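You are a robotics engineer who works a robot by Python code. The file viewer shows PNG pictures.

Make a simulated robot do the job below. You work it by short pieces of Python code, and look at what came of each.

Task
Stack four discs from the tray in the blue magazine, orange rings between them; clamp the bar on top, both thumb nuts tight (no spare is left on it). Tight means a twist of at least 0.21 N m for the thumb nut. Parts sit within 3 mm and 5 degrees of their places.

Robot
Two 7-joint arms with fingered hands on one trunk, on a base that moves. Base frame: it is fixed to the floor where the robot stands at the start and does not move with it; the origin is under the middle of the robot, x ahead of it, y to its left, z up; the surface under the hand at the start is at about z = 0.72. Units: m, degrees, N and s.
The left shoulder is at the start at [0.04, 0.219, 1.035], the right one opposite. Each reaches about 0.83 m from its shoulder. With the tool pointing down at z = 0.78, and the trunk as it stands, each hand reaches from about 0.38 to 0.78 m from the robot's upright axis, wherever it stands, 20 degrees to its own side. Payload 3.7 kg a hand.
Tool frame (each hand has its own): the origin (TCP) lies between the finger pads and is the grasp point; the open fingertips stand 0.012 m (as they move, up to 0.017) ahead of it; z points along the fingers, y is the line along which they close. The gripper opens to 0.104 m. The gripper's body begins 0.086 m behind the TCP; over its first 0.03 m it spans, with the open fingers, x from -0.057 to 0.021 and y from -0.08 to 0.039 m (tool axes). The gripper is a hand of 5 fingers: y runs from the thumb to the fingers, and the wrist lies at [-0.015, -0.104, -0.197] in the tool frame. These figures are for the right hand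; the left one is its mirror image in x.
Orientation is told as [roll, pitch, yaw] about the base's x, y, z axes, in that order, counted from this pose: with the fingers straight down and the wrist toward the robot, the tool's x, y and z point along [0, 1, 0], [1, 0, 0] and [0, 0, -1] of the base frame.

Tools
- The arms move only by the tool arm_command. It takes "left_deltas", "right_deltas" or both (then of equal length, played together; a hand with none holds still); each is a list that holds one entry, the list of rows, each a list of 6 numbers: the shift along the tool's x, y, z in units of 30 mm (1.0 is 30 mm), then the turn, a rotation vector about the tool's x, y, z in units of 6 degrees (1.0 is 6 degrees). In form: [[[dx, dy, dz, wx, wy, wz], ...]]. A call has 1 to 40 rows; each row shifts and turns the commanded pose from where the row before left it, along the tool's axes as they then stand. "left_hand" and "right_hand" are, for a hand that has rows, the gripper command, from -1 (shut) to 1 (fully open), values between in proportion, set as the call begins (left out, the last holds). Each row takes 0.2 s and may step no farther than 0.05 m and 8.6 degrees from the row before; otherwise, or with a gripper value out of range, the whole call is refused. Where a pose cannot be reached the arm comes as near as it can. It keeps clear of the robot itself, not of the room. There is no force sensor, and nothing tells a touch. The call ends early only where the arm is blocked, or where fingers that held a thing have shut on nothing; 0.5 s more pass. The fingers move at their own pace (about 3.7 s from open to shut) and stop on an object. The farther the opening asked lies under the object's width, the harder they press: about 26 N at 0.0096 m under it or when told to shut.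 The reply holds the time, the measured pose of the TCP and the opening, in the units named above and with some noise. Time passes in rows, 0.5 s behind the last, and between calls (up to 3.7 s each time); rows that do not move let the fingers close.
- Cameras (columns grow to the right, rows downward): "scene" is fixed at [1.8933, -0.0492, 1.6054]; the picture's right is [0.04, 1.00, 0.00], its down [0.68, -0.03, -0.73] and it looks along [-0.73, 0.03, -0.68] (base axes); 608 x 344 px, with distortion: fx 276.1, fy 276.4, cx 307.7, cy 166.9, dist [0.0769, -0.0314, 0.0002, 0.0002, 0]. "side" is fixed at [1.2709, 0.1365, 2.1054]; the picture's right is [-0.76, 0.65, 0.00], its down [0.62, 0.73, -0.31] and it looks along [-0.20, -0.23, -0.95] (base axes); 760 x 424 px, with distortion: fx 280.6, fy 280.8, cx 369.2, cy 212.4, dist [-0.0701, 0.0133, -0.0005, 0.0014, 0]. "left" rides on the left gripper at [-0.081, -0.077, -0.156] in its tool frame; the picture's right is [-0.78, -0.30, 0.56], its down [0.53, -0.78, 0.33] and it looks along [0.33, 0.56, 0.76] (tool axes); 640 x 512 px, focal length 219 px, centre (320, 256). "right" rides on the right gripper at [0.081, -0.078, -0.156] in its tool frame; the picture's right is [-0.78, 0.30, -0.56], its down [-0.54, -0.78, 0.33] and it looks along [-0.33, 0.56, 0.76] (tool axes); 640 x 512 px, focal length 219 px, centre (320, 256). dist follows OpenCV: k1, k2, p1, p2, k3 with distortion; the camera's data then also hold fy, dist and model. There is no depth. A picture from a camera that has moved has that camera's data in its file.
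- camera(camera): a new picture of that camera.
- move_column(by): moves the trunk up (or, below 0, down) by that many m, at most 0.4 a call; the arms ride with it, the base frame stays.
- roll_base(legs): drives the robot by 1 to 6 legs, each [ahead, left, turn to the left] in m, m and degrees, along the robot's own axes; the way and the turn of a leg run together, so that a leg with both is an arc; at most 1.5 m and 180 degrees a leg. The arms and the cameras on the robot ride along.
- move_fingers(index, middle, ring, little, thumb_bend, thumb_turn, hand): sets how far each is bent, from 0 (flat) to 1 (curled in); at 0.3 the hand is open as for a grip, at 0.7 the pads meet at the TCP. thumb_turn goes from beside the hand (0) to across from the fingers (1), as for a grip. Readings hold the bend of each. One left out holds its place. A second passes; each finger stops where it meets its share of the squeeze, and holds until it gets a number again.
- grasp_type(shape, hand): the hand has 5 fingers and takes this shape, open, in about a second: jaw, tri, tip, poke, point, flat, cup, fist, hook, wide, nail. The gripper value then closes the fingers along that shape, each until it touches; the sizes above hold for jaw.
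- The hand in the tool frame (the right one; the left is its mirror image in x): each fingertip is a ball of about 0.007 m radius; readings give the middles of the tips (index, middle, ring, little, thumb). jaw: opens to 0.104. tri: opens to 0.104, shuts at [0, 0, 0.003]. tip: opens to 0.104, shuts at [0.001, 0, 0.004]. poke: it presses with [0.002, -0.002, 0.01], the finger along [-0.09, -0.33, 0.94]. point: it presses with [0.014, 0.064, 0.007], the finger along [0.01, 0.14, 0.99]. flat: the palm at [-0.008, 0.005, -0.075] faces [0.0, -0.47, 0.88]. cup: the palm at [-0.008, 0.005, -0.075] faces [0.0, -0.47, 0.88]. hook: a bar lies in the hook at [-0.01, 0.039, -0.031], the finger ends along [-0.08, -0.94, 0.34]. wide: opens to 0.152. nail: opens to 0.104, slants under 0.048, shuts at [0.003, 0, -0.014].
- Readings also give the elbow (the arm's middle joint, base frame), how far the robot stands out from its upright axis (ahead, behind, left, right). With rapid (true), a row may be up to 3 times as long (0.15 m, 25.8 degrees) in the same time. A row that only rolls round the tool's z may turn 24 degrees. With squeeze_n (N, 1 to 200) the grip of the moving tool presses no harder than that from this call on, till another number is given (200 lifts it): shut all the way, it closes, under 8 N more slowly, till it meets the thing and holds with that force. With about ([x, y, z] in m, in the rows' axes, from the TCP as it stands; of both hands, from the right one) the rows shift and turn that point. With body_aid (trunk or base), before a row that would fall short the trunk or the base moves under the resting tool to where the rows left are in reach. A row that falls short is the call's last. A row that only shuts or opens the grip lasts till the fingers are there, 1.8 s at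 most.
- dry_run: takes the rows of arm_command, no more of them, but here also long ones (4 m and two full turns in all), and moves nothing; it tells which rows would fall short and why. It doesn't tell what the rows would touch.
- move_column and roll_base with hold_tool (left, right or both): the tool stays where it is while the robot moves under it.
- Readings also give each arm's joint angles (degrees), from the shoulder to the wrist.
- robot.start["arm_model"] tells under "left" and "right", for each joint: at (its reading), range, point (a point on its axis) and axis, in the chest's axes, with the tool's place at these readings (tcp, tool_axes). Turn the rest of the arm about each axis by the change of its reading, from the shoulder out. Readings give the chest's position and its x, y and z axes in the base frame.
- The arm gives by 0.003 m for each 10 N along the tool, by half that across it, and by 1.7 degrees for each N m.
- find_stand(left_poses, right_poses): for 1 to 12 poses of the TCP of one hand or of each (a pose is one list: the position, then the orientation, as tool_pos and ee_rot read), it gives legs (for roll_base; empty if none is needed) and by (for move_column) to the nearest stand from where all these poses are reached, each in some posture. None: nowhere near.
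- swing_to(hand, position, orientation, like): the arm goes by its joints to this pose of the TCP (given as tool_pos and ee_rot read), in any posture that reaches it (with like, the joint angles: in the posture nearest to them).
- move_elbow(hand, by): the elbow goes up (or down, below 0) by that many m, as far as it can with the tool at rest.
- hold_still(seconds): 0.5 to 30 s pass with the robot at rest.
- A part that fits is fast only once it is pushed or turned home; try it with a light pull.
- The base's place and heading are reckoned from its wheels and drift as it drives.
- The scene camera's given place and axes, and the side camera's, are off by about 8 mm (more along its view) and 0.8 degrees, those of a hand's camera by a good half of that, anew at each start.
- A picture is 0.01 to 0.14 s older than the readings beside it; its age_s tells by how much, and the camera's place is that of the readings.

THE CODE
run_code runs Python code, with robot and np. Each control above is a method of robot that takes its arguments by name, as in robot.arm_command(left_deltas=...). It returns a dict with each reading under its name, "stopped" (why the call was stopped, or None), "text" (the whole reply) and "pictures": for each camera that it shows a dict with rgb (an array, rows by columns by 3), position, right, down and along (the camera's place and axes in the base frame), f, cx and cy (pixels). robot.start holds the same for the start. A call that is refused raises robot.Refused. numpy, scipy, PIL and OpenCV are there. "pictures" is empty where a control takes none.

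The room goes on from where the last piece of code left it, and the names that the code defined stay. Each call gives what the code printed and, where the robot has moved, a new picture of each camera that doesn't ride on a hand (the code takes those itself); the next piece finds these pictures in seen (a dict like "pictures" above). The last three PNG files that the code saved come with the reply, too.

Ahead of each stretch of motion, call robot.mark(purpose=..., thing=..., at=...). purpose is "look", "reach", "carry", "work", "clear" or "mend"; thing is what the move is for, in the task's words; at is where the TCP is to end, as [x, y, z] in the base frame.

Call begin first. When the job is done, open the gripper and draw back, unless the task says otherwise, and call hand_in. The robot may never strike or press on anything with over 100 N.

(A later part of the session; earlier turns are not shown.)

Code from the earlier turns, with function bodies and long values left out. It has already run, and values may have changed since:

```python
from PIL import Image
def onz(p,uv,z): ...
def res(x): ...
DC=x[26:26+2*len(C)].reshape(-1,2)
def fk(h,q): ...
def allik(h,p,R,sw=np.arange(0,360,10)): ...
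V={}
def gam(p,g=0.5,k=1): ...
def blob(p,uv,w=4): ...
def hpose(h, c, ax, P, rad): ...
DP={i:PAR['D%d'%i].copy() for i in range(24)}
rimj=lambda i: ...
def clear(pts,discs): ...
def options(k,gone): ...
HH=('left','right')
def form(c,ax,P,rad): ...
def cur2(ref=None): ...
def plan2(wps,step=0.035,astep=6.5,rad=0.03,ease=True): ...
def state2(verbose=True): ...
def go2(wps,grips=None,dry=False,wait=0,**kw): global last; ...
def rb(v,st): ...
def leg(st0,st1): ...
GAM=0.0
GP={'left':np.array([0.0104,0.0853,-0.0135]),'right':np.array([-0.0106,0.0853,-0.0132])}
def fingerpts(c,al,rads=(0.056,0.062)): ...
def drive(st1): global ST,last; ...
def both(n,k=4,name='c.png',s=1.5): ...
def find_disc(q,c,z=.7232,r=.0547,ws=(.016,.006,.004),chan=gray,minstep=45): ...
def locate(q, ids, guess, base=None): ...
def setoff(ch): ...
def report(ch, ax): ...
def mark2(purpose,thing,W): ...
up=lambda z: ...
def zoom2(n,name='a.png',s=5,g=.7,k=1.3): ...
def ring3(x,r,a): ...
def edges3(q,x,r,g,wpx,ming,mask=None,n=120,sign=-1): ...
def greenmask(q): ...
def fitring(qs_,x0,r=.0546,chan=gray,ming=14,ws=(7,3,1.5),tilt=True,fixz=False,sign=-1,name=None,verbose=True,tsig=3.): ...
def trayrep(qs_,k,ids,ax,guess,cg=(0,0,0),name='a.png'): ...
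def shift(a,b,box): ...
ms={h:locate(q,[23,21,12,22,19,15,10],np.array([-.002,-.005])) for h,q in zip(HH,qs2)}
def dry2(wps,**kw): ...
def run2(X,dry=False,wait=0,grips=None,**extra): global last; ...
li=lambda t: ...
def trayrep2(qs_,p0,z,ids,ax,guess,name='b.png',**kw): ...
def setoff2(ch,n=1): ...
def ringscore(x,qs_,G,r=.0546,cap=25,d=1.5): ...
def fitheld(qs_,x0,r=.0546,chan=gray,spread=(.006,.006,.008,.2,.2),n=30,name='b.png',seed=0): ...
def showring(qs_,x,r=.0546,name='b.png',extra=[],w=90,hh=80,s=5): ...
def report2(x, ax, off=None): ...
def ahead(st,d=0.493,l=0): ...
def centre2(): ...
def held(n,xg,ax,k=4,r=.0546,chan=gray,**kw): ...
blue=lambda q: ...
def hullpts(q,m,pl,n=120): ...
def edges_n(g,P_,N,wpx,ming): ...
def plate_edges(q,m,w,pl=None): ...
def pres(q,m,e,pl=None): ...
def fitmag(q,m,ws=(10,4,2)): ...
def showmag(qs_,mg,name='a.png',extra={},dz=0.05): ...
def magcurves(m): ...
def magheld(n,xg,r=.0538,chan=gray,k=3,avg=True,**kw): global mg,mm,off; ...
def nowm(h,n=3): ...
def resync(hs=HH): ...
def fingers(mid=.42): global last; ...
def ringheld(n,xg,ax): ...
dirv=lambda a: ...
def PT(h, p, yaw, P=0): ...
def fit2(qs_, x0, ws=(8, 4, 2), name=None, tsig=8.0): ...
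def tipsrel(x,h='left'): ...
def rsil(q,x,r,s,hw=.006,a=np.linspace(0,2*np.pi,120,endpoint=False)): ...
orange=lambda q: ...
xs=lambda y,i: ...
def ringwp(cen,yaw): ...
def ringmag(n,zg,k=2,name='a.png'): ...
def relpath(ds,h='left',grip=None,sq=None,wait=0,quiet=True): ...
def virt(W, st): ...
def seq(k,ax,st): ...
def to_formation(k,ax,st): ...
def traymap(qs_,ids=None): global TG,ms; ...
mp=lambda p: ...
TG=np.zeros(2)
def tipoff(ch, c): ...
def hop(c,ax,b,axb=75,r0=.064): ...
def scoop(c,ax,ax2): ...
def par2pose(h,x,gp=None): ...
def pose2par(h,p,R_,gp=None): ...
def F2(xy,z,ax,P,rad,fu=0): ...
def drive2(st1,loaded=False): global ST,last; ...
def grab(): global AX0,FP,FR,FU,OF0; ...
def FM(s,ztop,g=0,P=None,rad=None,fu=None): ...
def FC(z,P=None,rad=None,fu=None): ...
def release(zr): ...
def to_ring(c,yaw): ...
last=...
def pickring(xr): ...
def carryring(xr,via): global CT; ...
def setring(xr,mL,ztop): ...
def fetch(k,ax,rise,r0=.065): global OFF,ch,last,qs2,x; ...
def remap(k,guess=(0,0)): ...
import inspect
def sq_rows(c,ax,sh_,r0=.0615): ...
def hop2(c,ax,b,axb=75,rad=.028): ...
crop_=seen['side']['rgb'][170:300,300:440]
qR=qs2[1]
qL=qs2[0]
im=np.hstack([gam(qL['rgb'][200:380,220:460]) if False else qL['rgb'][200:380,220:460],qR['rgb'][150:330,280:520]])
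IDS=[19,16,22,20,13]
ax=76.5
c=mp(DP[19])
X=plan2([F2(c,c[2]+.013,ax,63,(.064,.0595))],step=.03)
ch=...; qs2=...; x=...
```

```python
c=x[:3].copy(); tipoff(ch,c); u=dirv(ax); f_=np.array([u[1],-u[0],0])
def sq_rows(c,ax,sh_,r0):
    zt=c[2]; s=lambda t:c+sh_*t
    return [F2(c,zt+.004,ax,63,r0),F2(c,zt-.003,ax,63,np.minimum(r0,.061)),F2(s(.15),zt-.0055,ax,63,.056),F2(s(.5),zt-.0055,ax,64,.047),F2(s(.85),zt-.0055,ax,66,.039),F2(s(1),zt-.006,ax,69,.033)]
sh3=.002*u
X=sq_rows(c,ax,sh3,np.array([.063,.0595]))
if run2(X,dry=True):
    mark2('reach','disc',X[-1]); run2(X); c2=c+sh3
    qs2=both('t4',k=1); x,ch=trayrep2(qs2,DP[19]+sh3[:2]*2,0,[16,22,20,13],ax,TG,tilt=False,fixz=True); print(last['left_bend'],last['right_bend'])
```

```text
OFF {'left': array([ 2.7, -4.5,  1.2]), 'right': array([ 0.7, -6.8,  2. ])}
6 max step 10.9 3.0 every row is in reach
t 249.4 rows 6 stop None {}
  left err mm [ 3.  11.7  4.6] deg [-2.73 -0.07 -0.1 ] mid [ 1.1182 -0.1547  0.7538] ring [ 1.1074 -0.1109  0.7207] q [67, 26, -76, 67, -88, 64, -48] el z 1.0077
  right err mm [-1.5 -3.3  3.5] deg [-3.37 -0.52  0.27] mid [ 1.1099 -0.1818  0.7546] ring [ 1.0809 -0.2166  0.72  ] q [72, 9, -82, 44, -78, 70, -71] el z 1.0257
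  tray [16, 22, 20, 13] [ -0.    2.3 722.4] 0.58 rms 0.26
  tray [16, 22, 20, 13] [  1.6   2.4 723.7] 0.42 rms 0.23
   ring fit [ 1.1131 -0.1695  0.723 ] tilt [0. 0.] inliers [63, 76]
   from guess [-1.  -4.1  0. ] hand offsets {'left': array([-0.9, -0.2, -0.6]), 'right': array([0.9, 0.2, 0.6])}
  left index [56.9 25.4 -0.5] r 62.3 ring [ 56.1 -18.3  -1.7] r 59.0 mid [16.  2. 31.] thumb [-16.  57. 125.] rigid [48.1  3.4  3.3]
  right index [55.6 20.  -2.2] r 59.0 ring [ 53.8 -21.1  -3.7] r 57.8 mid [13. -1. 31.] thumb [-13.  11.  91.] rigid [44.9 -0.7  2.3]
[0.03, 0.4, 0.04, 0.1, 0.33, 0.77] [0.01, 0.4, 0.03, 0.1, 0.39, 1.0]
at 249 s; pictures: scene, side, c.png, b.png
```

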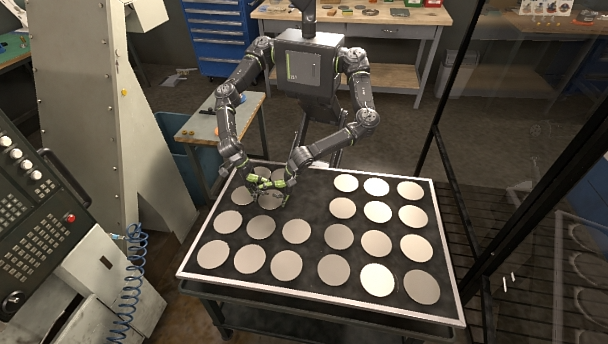

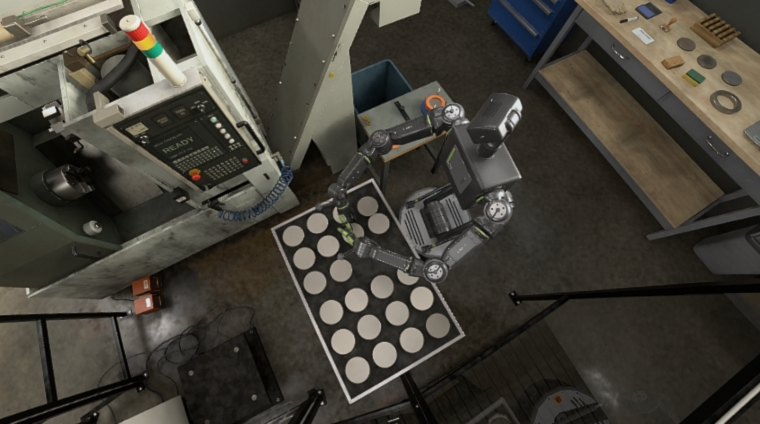

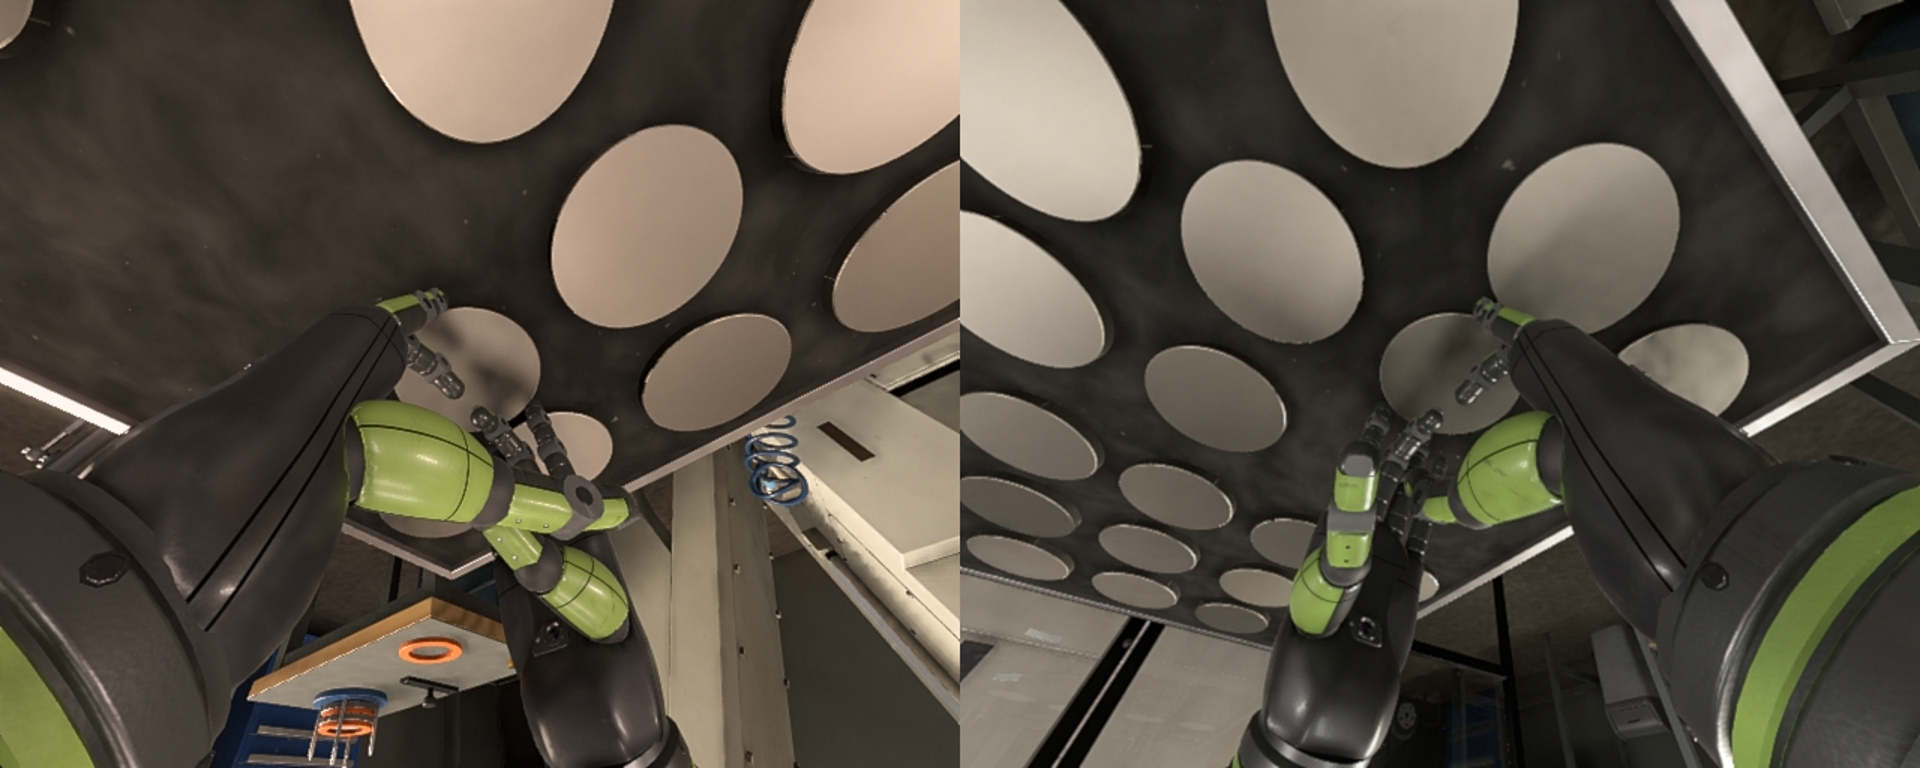

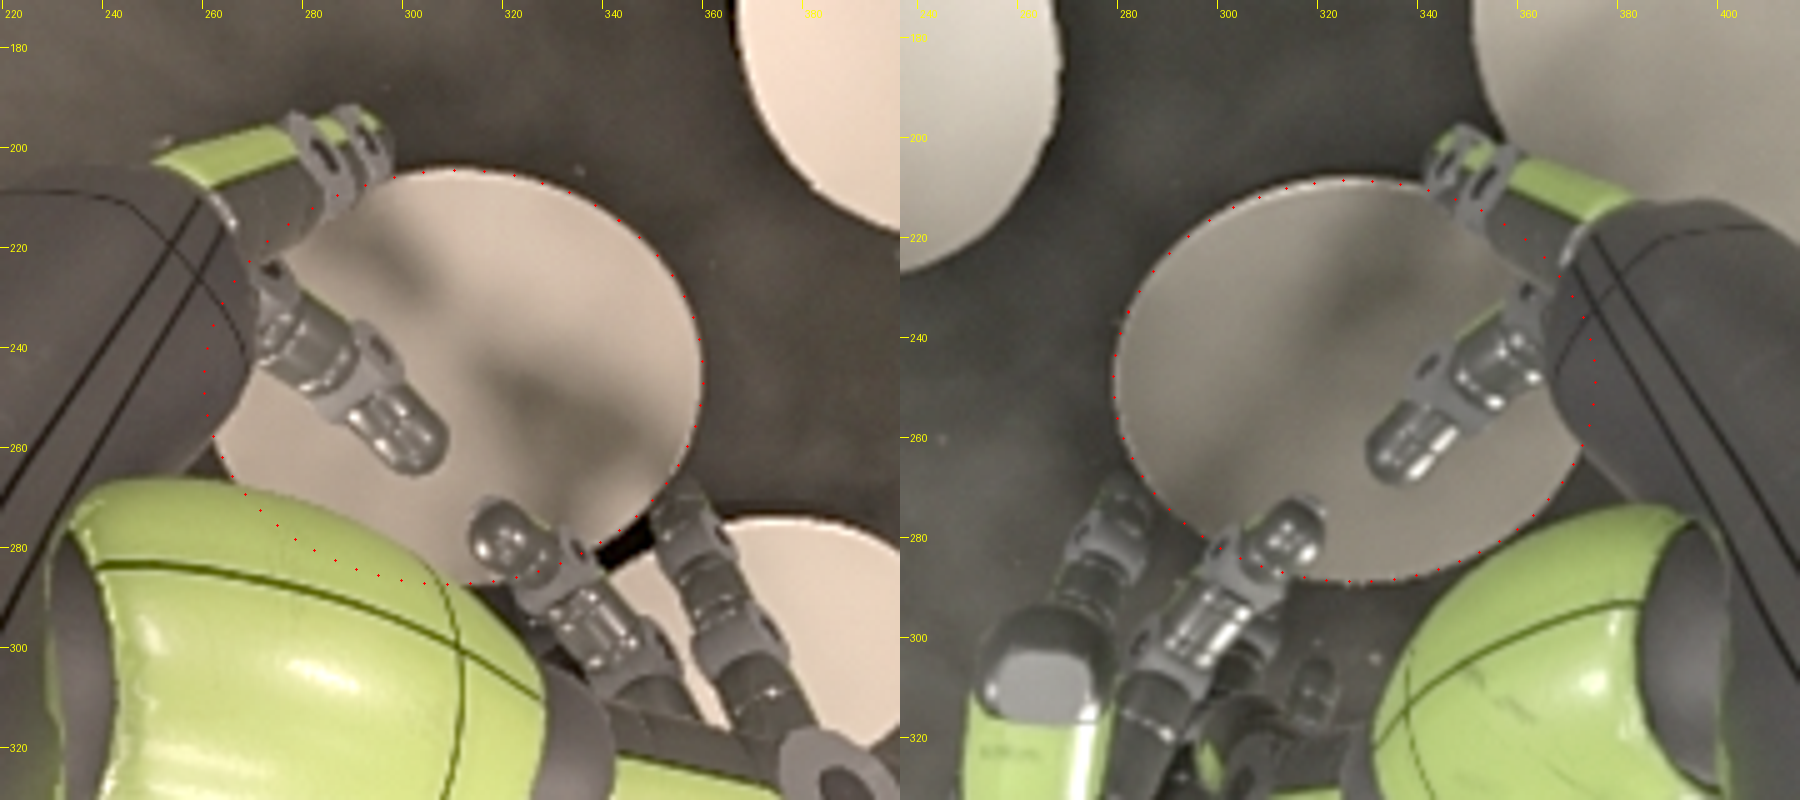

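```python
traymap(qs2,[16,22,20,13]); BD2=(DP[22]+DP[23])/2; B2=mp(BD2); print(B2)
def hop3(c,ax,b,axb,rad=.031):
    zt=c[2]; li=lambda t:c[:2]+(b[:2]-c[:2])*t; la=lambda t:ax+(axb-ax)*t
    return [F2(c,zt+.003,ax,77.4,rad+.001),F2(li(.02),zt+.020,ax,85.8,rad),F2(li(.27),zt+.028,la(.15),94,rad),F2(li(.59),zt+.026,la(.45),100,rad),F2(li(.90),zt+.020,la(.85),102,rad),F2(b,zt+.012,axb,101,rad+.002),
       F2(b,zt+.007,axb,98,.045),F2(b,zt+.006,axb,92,.060),F2(b,zt+.007,axb,85,.069),F2(b,zt+.008,axb,77,.070),F2(b,zt+.008,axb,70,.070)]
X=hop3(c2,ax,B2,68)
if run2(X,dry=True):
    mark2('carry','disc',X[5]); run2(X); qs2=both('t5',k=2); print(last['left_bend'],last['right_bend'])
```

```text
tray [16, 22, 20, 13] [ -0.    2.3 722.4] 0.58 rms 0.26
  tray [16, 22, 20, 13] [  1.6   2.4 723.7] 0.42 rms 0.23
[ 1.0247 -0.2596  0.723 ]
11 max step 50.2 8.4 every row is in reach
Traceback (most recent call last):
  File "code130", line 8, in <module>
    mark2('carry','disc',X[5]); run2(X); qs2=both('t5',k=2); print(last['left_bend'],last['right_bend'])
                                ~~~~^^^
  File "code68", line 10, in run2
    last=r=robot.arm_command(**a,**extra); CMD.update(end); print('t',r['time'],'rows',len(X),'stop',r['stopped'],{k:r[k] for k in r if k not in robot.start and 'allow' not in k}); o=state2()
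           ~~~~~~~~~~~~~~~~~^^^^^^^^^^^^^
Refused: row 4 steps farther than a row can; nothing moved
at 249 s; pictures: scene, side
```

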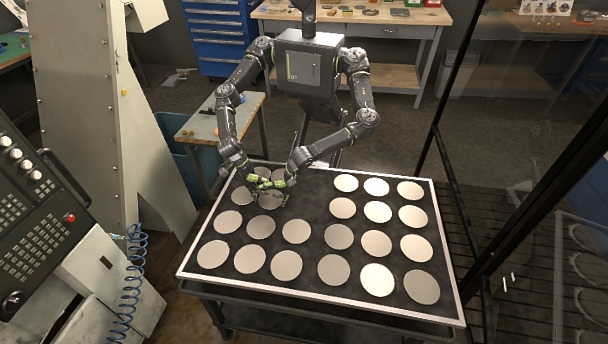

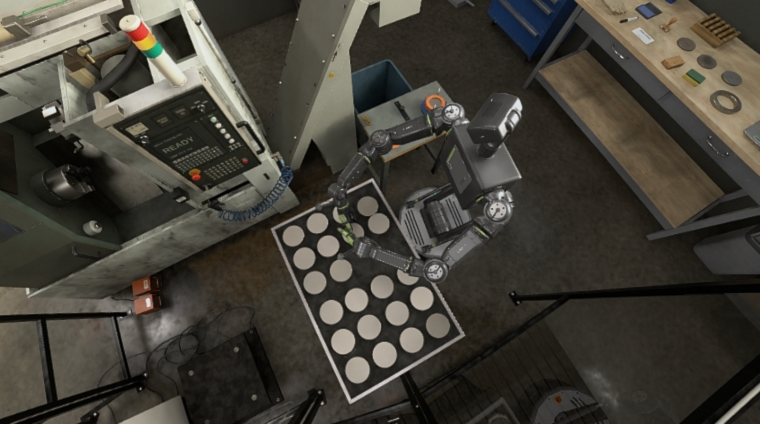

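```python
def hop3(c,ax,b,axb,rad=.031):
    zt=c[2]; li=lambda t:c[:2]+(b[:2]-c[:2])*t; la=lambda t:ax+(axb-ax)*t
    return [F2(c,zt+.003,ax,77.4,rad+.001),F2(li(.02),zt+.020,ax,85.8,rad),F2(li(.26),zt+.028,la(.15),94,rad),F2(li(.565),zt+.027,la(.45),100,rad),F2(li(.88),zt+.022,la(.85),102,rad),F2(b,zt+.013,axb,101,rad+.002),
       F2(b,zt+.007,axb,98,.045),F2(b,zt+.006,axb,92,.060),F2(b,zt+.007,axb,85,.069),F2(b,zt+.008,axb,77,.070),F2(b,zt+.008,axb,70,.070)]
X=hop3(c2,ax,B2,68)
if run2(X,dry=True):
    mark2('carry','disc',X[5]); run2(X); qs2=both('t5',k=2); print(last['left_bend'],last['right_bend'])
```

```text
11 max step 48.2 8.4 every row is in reach
t 252.1 rows 11 stop None {}
  left err mm [-3.7 -0.3  0.5] deg [ 0.53 -0.3  -0.12] mid [ 1.0373 -0.2276  0.7635] ring [ 1.0294 -0.1942  0.732 ] q [66, 20, -79, 73, -89, 61, -45] el z 1.0021
  right err mm [-2.4  5.1 -3. ] deg [ 0.02 -0.4   0.15] mid [ 1.0074 -0.2988  0.7618] ring [ 0.975  -0.3201  0.7286] q [63, 41, -73, 77, -80, 67, -63] el z 1.0117
[0.05, 0.4, 0.1, 0.1, 0.33, 0.76] [0.01, 0.4, 0.07, 0.1, 0.42, 1.0]
at 252 s; pictures: scene, side, c.png
```

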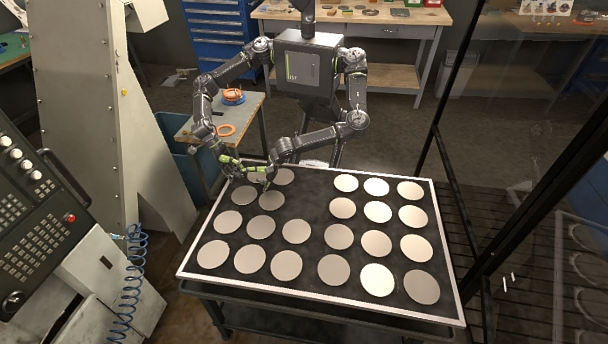

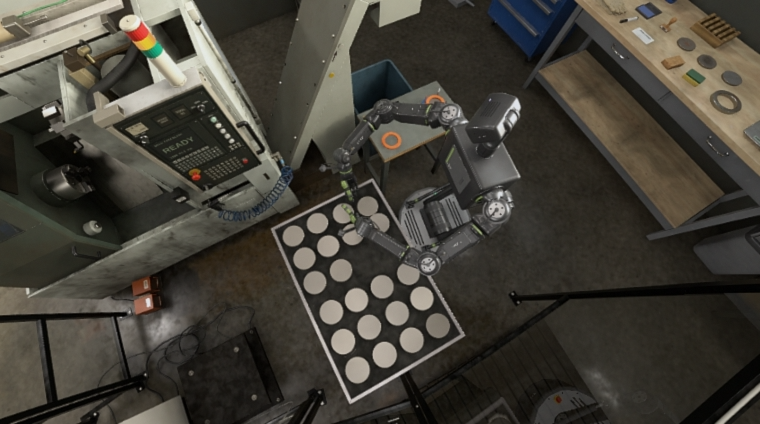

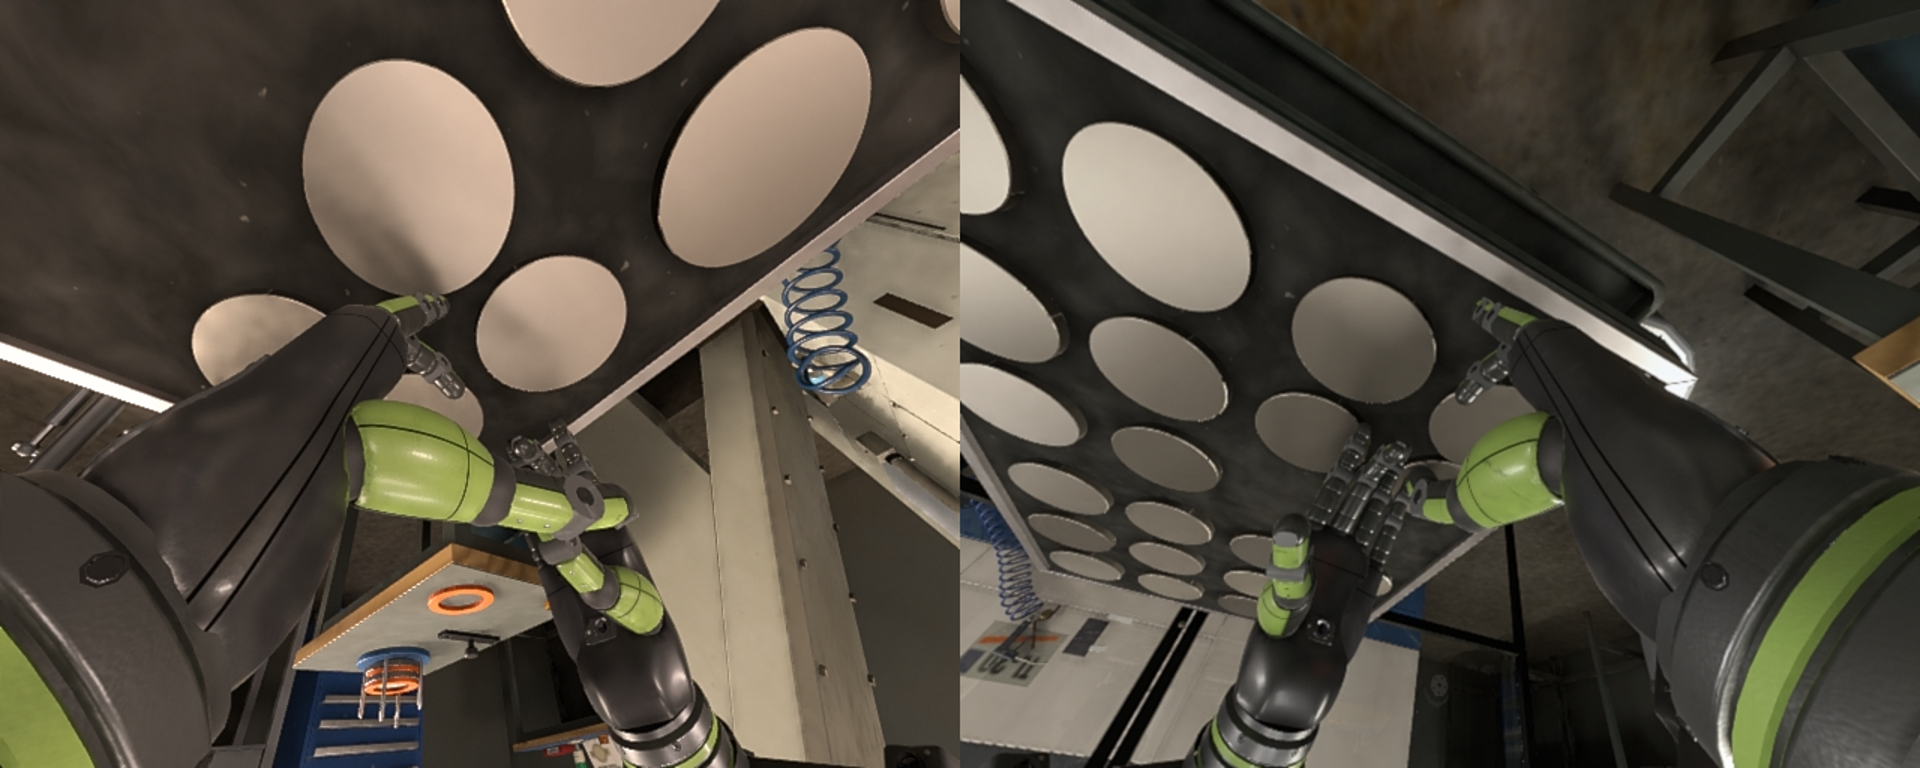

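```python
qs2=both('t5',k=3,name=None)
traymap(qs2,[16,22,20,13]); traymap(qs2,[16,22,20,13])
for k in (19,21,22,23):
    for h,q in zip(HH,qs2):
        cc_,n_,uv_=find_disc(q,DP[k],ws=(.015,.008,.004)); print(k,h,cc_,n_, 'map',ms[h](DP[k]))
print(GP,GAM)
GP0={h:GP[h].copy() for h in HH}
c=mp(DP[19])
for P in (100,108,115,122):
    print(P); run2([F2(c,c[2]+.02,76,P,.045),F2(B2,c[2]+.02,68,P,.045)],dry=True)
qs=both('z',k=12,name=None)
im=np.hstack([V['zL']['rgb'][185:285,235:335],V['zR']['rgb'][185:285,305:405]]); im2=np.hstack([V['zL']['rgb'][265:365,320:420],V['zR']['rgb'][265:365,220:320]])
Image.fromarray((255*(np.vstack([im,im2])/255.)**.55).astype(np.uint8)).resize((1400,1400),Image.LANCZOS).save('a.png')
```

```text
tray [16, 22, 20] [ -1.4   2.4 723. ] 0.82 rms 0.2
  tray [16, 22, 20, 13] [ -0.5   3.9 721.8] 0.63 rms 0.31
  tray [16, 22, 20] [ -1.4   2.4 723. ] 0.82 rms 0.2
  tray [16, 22, 20, 13] [ -0.5   3.9 721.8] 0.63 rms 0.32
19 left [ 1.1151 -0.1663] 108 map [ 1.11   -0.1694  0.723 ]
19 right [ 1.1165 -0.1682] 53 map [ 1.1118 -0.1679  0.7218]
21 left [ 0.9755 -0.1265] 40 map [ 0.9754 -0.128   0.723 ]
21 right None 0 map [ 0.9774 -0.1261  0.7218]
22 left [ 1.083  -0.2847] 120 map [ 1.0832 -0.2847  0.723 ]
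22 right [ 1.084  -0.2844] 95 map [ 1.0846 -0.2831  0.7218]
23 left [ 0.96  -0.235] 29 map [ 0.9609 -0.2359  0.723 ]
23 right [ 0.9626 -0.2353] 36 map [ 0.9625 -0.2338  0.7218]
{'left': array([ 0.0104,  0.0853, -0.0135]), 'right': array([-0.0106,  0.0853, -0.0132])} 0.0
100
2 max step 143.1 31.0 every row is in reach
108
2 max step 153.9 38.8 right hand would fall short: row 1 (row 1: the arm is stretched; short by 0.006 m and 2.0 degrees; another posture of the arm reaches the last pose; with body_aid the robot looks for a place from which the rows are in reach)
115
2 max step 163.1 45.7 right hand would fall short: row 1 (row 1: the arm is stretched; short by 0.015 m and 7.0 degrees; another posture of the arm reaches the last pose; with body_aid the robot looks for a place from which the rows are in reach)
122
2 max step 172.1 52.6 right hand would fall short: row 1, 2 (row 1: the arm is stretched; short by 0.022 m and 13.0 degrees; another posture of the arm reaches the last pose; with body_aid the robot looks for a place from which the rows are in reach)
at 252 s; pictures: scene, side, a.png
```

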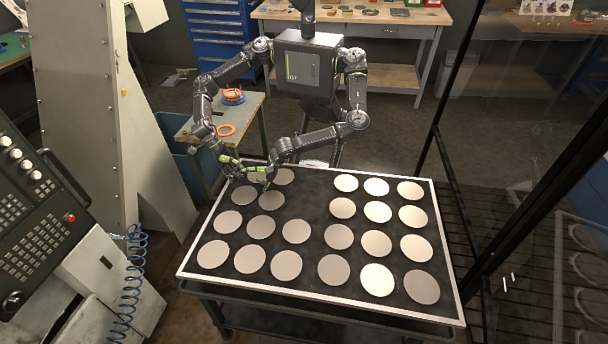

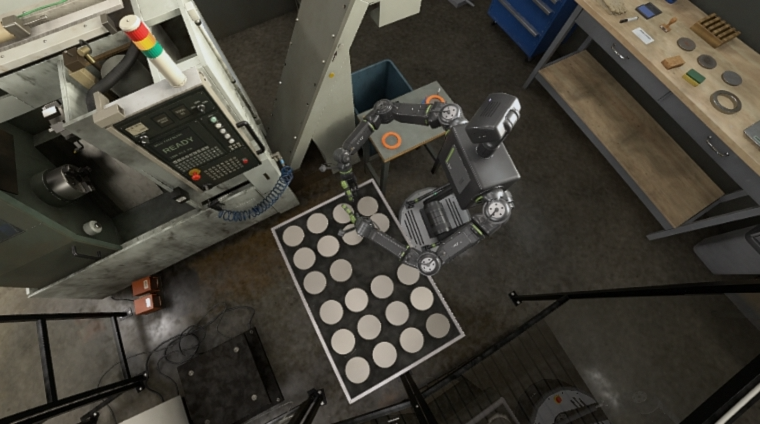

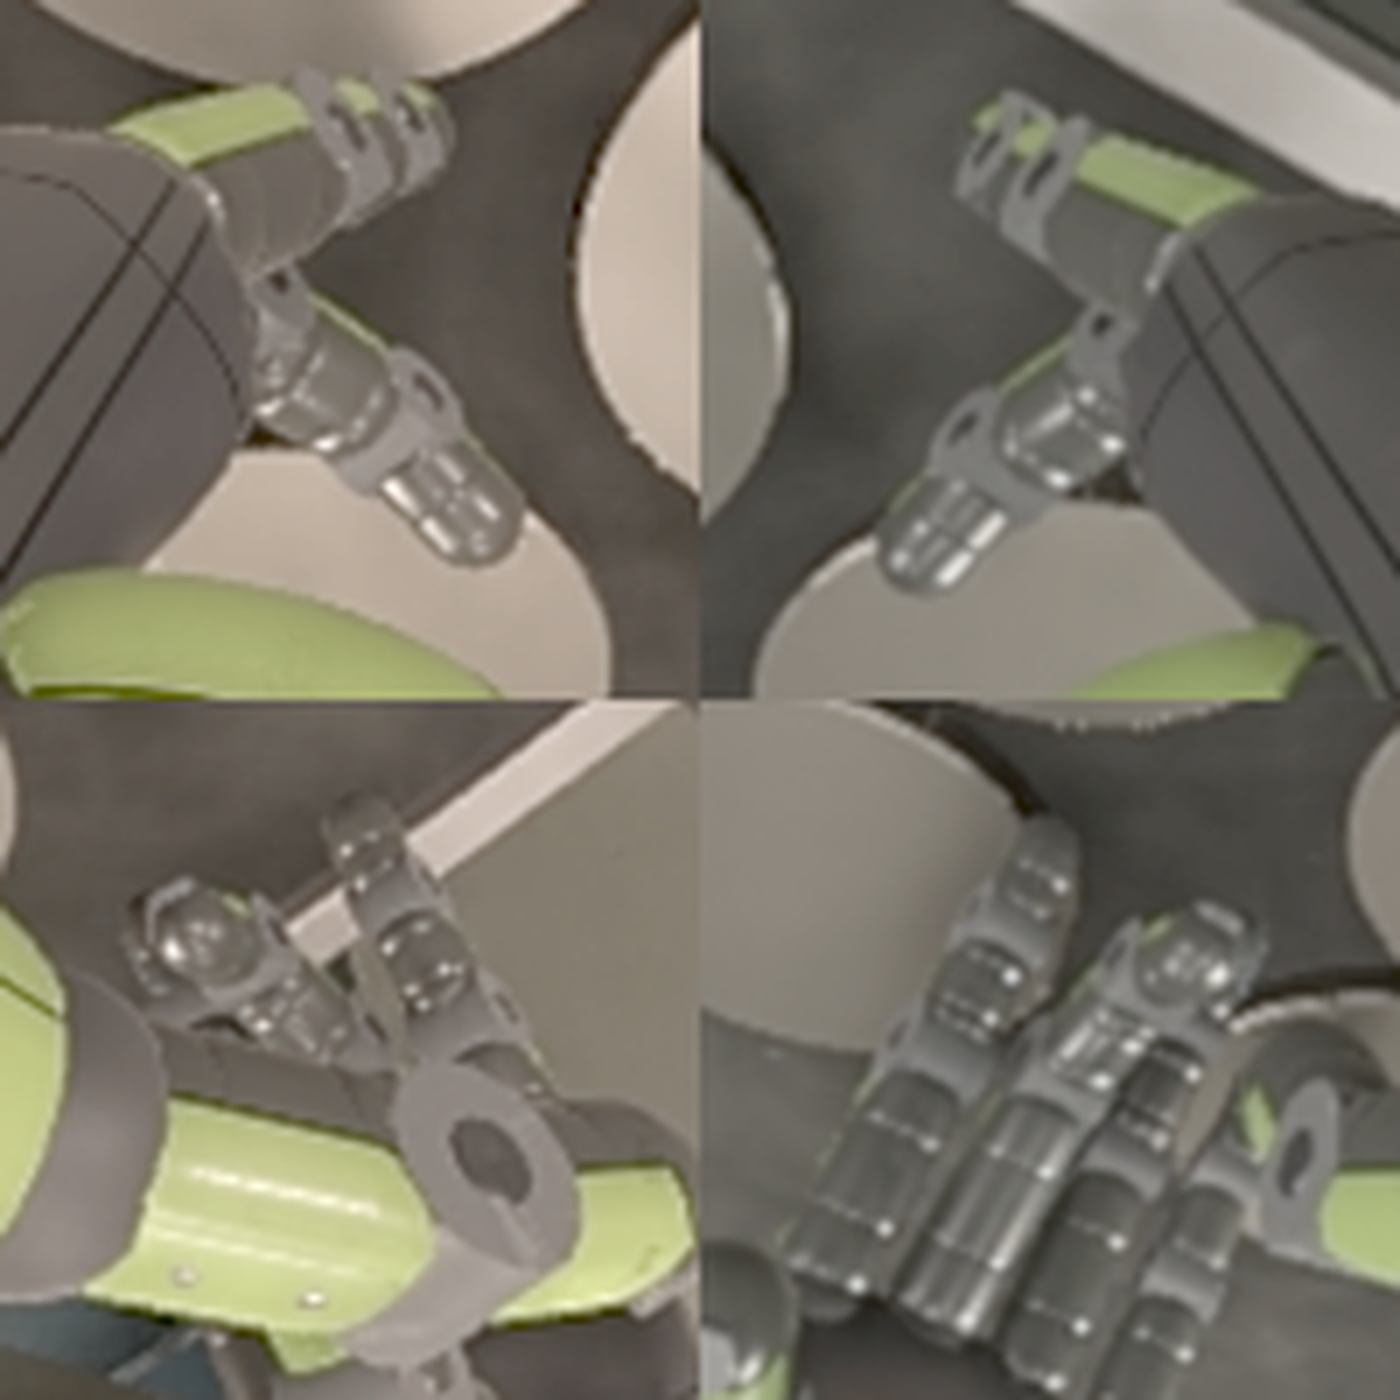

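```python
DP[19]=DP[19]+np.array([.005,.002]); c=mp(DP[19])
GP1={'left':np.array([.011,.095,-.023]),'right':np.array([-.011,.095,-.023])}
GP.update({h:GP1[h].copy() for h in HH})
for a_ in (66,69,72):
  for P in (108,115):
    print(a_,P); run2([F2(c,c[2]+.01,a_,72,.06),F2(c,c[2],a_,100,.042),F2(c,c[2]+.015,a_,P,.042),F2(B2,c[2]+.02,66,P,.042)],dry=True)
GP.update({h:GP0[h].copy() for h in HH})
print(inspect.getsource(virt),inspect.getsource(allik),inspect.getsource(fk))
print(robot.start['arm_model']['right'])
```

```text
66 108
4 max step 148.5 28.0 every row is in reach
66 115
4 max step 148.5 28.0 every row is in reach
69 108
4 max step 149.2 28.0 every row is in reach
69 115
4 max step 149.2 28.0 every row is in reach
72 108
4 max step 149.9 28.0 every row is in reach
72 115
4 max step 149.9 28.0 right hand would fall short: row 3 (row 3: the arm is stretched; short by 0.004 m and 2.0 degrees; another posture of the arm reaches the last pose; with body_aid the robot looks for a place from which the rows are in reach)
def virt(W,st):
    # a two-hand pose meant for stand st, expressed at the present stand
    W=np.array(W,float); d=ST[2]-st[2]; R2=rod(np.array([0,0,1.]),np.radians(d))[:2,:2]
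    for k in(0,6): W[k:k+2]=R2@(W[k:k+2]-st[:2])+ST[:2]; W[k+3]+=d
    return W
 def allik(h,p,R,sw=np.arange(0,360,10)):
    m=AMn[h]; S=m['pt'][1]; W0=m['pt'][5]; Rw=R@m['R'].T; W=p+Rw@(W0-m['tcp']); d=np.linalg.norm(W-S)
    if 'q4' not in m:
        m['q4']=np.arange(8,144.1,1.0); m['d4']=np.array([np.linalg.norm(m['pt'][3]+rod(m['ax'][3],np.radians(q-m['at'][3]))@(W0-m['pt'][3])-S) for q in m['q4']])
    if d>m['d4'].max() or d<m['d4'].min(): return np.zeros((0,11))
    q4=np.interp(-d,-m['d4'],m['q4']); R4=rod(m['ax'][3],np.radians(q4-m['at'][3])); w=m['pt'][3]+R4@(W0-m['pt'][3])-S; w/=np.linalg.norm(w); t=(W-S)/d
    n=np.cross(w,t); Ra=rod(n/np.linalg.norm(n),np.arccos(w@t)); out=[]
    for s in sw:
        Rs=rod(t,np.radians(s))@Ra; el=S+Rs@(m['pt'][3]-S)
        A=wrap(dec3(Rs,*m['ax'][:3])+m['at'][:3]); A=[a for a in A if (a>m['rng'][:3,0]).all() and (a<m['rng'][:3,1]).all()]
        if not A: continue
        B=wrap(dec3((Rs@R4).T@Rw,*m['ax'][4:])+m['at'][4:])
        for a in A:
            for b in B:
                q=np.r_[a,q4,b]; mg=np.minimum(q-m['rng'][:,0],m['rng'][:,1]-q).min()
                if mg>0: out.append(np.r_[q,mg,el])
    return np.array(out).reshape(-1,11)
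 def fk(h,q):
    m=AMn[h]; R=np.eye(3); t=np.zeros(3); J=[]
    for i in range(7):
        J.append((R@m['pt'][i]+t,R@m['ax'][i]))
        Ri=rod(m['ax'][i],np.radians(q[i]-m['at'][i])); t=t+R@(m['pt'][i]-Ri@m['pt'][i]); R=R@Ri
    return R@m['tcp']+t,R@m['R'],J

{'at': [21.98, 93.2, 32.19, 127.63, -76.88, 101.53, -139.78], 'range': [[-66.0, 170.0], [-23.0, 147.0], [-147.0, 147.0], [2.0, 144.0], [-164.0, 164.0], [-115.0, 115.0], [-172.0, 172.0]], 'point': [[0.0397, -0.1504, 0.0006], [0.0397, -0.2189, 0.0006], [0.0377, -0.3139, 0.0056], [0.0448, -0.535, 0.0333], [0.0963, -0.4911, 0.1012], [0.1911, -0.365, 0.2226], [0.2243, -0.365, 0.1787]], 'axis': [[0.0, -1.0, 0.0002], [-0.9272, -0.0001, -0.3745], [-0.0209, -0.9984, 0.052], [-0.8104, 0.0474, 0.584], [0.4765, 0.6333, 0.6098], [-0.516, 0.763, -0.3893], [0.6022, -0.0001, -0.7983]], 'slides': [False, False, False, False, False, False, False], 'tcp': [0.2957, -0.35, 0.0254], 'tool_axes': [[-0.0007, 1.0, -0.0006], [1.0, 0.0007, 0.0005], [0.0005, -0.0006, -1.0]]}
at 252 s; pictures: scene, side
```

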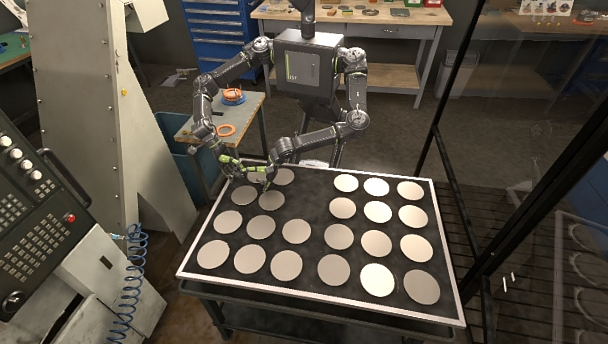

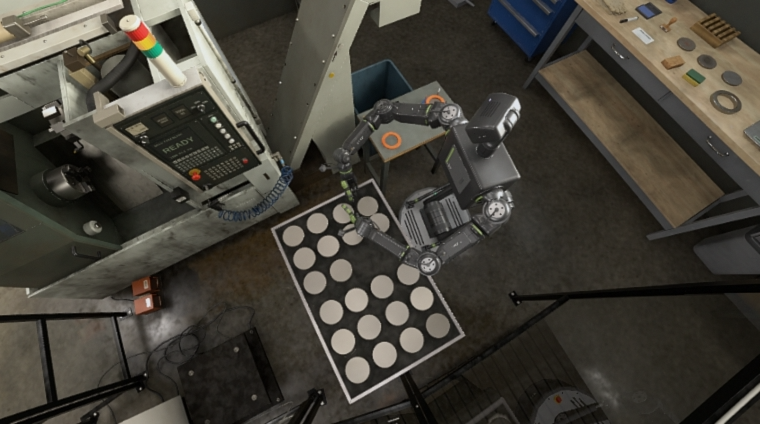

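```python
ax=69; IDS=[19,16,22,20,13]; traymap(qs2); c=mp(DP[19]); mark2('mend','disc',F2(c,c[2]+.01,ax,72,.063))
for h in HH: last=robot.move_fingers(index=0.0,ring=0.0,hand=h)
for h in HH:
    tp=np.array(last[h+'_fingertips']); print(h,tp[[0,2]],last[h+'_bend']); GP1[h]=(tp[0]+tp[2])/2; GP[h]=GP1[h].copy()
tipoff({h:ms[h](DP[19]) for h in HH},c)
cu=cur2(); W=F2(c,c[2]+.013,ax,72,(.064,.0595))
w=cu+(W-cu)*.12; w[[2,8]]=W[[2,8]]+.003
X=plan2([w,W],step=.03,rad=.01); print(X[:,[2,8]].round(3).T)
if run2(X,dry=True):
    run2(X); qs2=both('t2',k=2); traymap(qs2); x,ch=trayrep2(qs2,DP[19],0,IDS,ax,TG,tilt=False,fixz=True)
```

```text
tray [19, 16, 22, 20] [ -1.7   2.8 723.4] 0.64 rms 0.34
  tray [19, 16, 22, 20, 13] [ -0.3   3.8 721.6] 0.61 rms 0.35
left [[-0.0101  0.0901 -0.0167]
 [ 0.0332  0.098  -0.0242]] [0.06, 0.4, 0.0, 0.1, 0.33, 0.77]
right [[ 0.0116  0.0964 -0.0245]
 [-0.0327  0.0975 -0.0241]] [0.0, 0.4, 0.0, 0.1, 0.39, 1.0]
  OFF {'left': array([ 1.4, -0.5, -1. ]), 'right': array([ 2.6, -6.5,  0.2])}
[[0.733 0.737 0.737 0.736 0.735 0.735 0.734]
 [0.734 0.738 0.738 0.737 0.737 0.736 0.736]]
7 max step 26.0 0.4 every row is in reach
t 257.8 rows 7 stop None {}
  left err mm [-1.5  4.4 -1.2] deg [ 0.31 -0.22  0.22] mid [ 1.1253 -0.1388  0.7706] ring [ 1.1206 -0.0909  0.7303] q [66, 28, -73, 63, -80, 67, -64] el z 1.0074
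  right err mm [-0.4  7.  -1.1] deg [-0.25 -0.25  0.24] mid [ 1.1116 -0.1814  0.7743] ring [ 1.0759 -0.2135  0.7343] q [69, 16, -74, 56, -82, 67, -61] el z 1.0133
  tray [19, 16, 22, 20, 13] [ -1.7   4.1 723.6] 0.41 rms 0.23
  tray [19, 16, 22, 20, 13] [  0.8   2.8 723.9] 0.45 rms 0.25
  tray [19, 16, 22, 20, 13] [ -1.7   4.1 723.6] 0.41 rms 0.23
  tray [19, 16, 22, 20, 13] [  0.8   2.8 723.9] 0.45 rms 0.25
   ring fit [ 1.1172 -0.1658  0.7237] tilt [0. 0.] inliers [108, 92]
   from guess [0.2 0.1 0. ] hand offsets {'left': array([-1.2,  0.7, -0.2]), 'right': array([ 1.2, -0.7,  0.2])}
  left index [70.5 22.8  8.9] r 74.1 ring [ 70.9 -22.3   6.7] r 74.3 mid [28. -1. 47.] thumb [  6.  53. 144.] rigid [66.1 -0.7  9.4]
  right index [59.1 21.5 11.4] r 62.9 ring [ 59.2 -22.8  10.5] r 63.5 mid [16. -1. 50.] thumb [ -4.  10. 114.] rigid [59.2 -0.7 10.9]
at 258 s; pictures: scene, side, c.png, b.png
```

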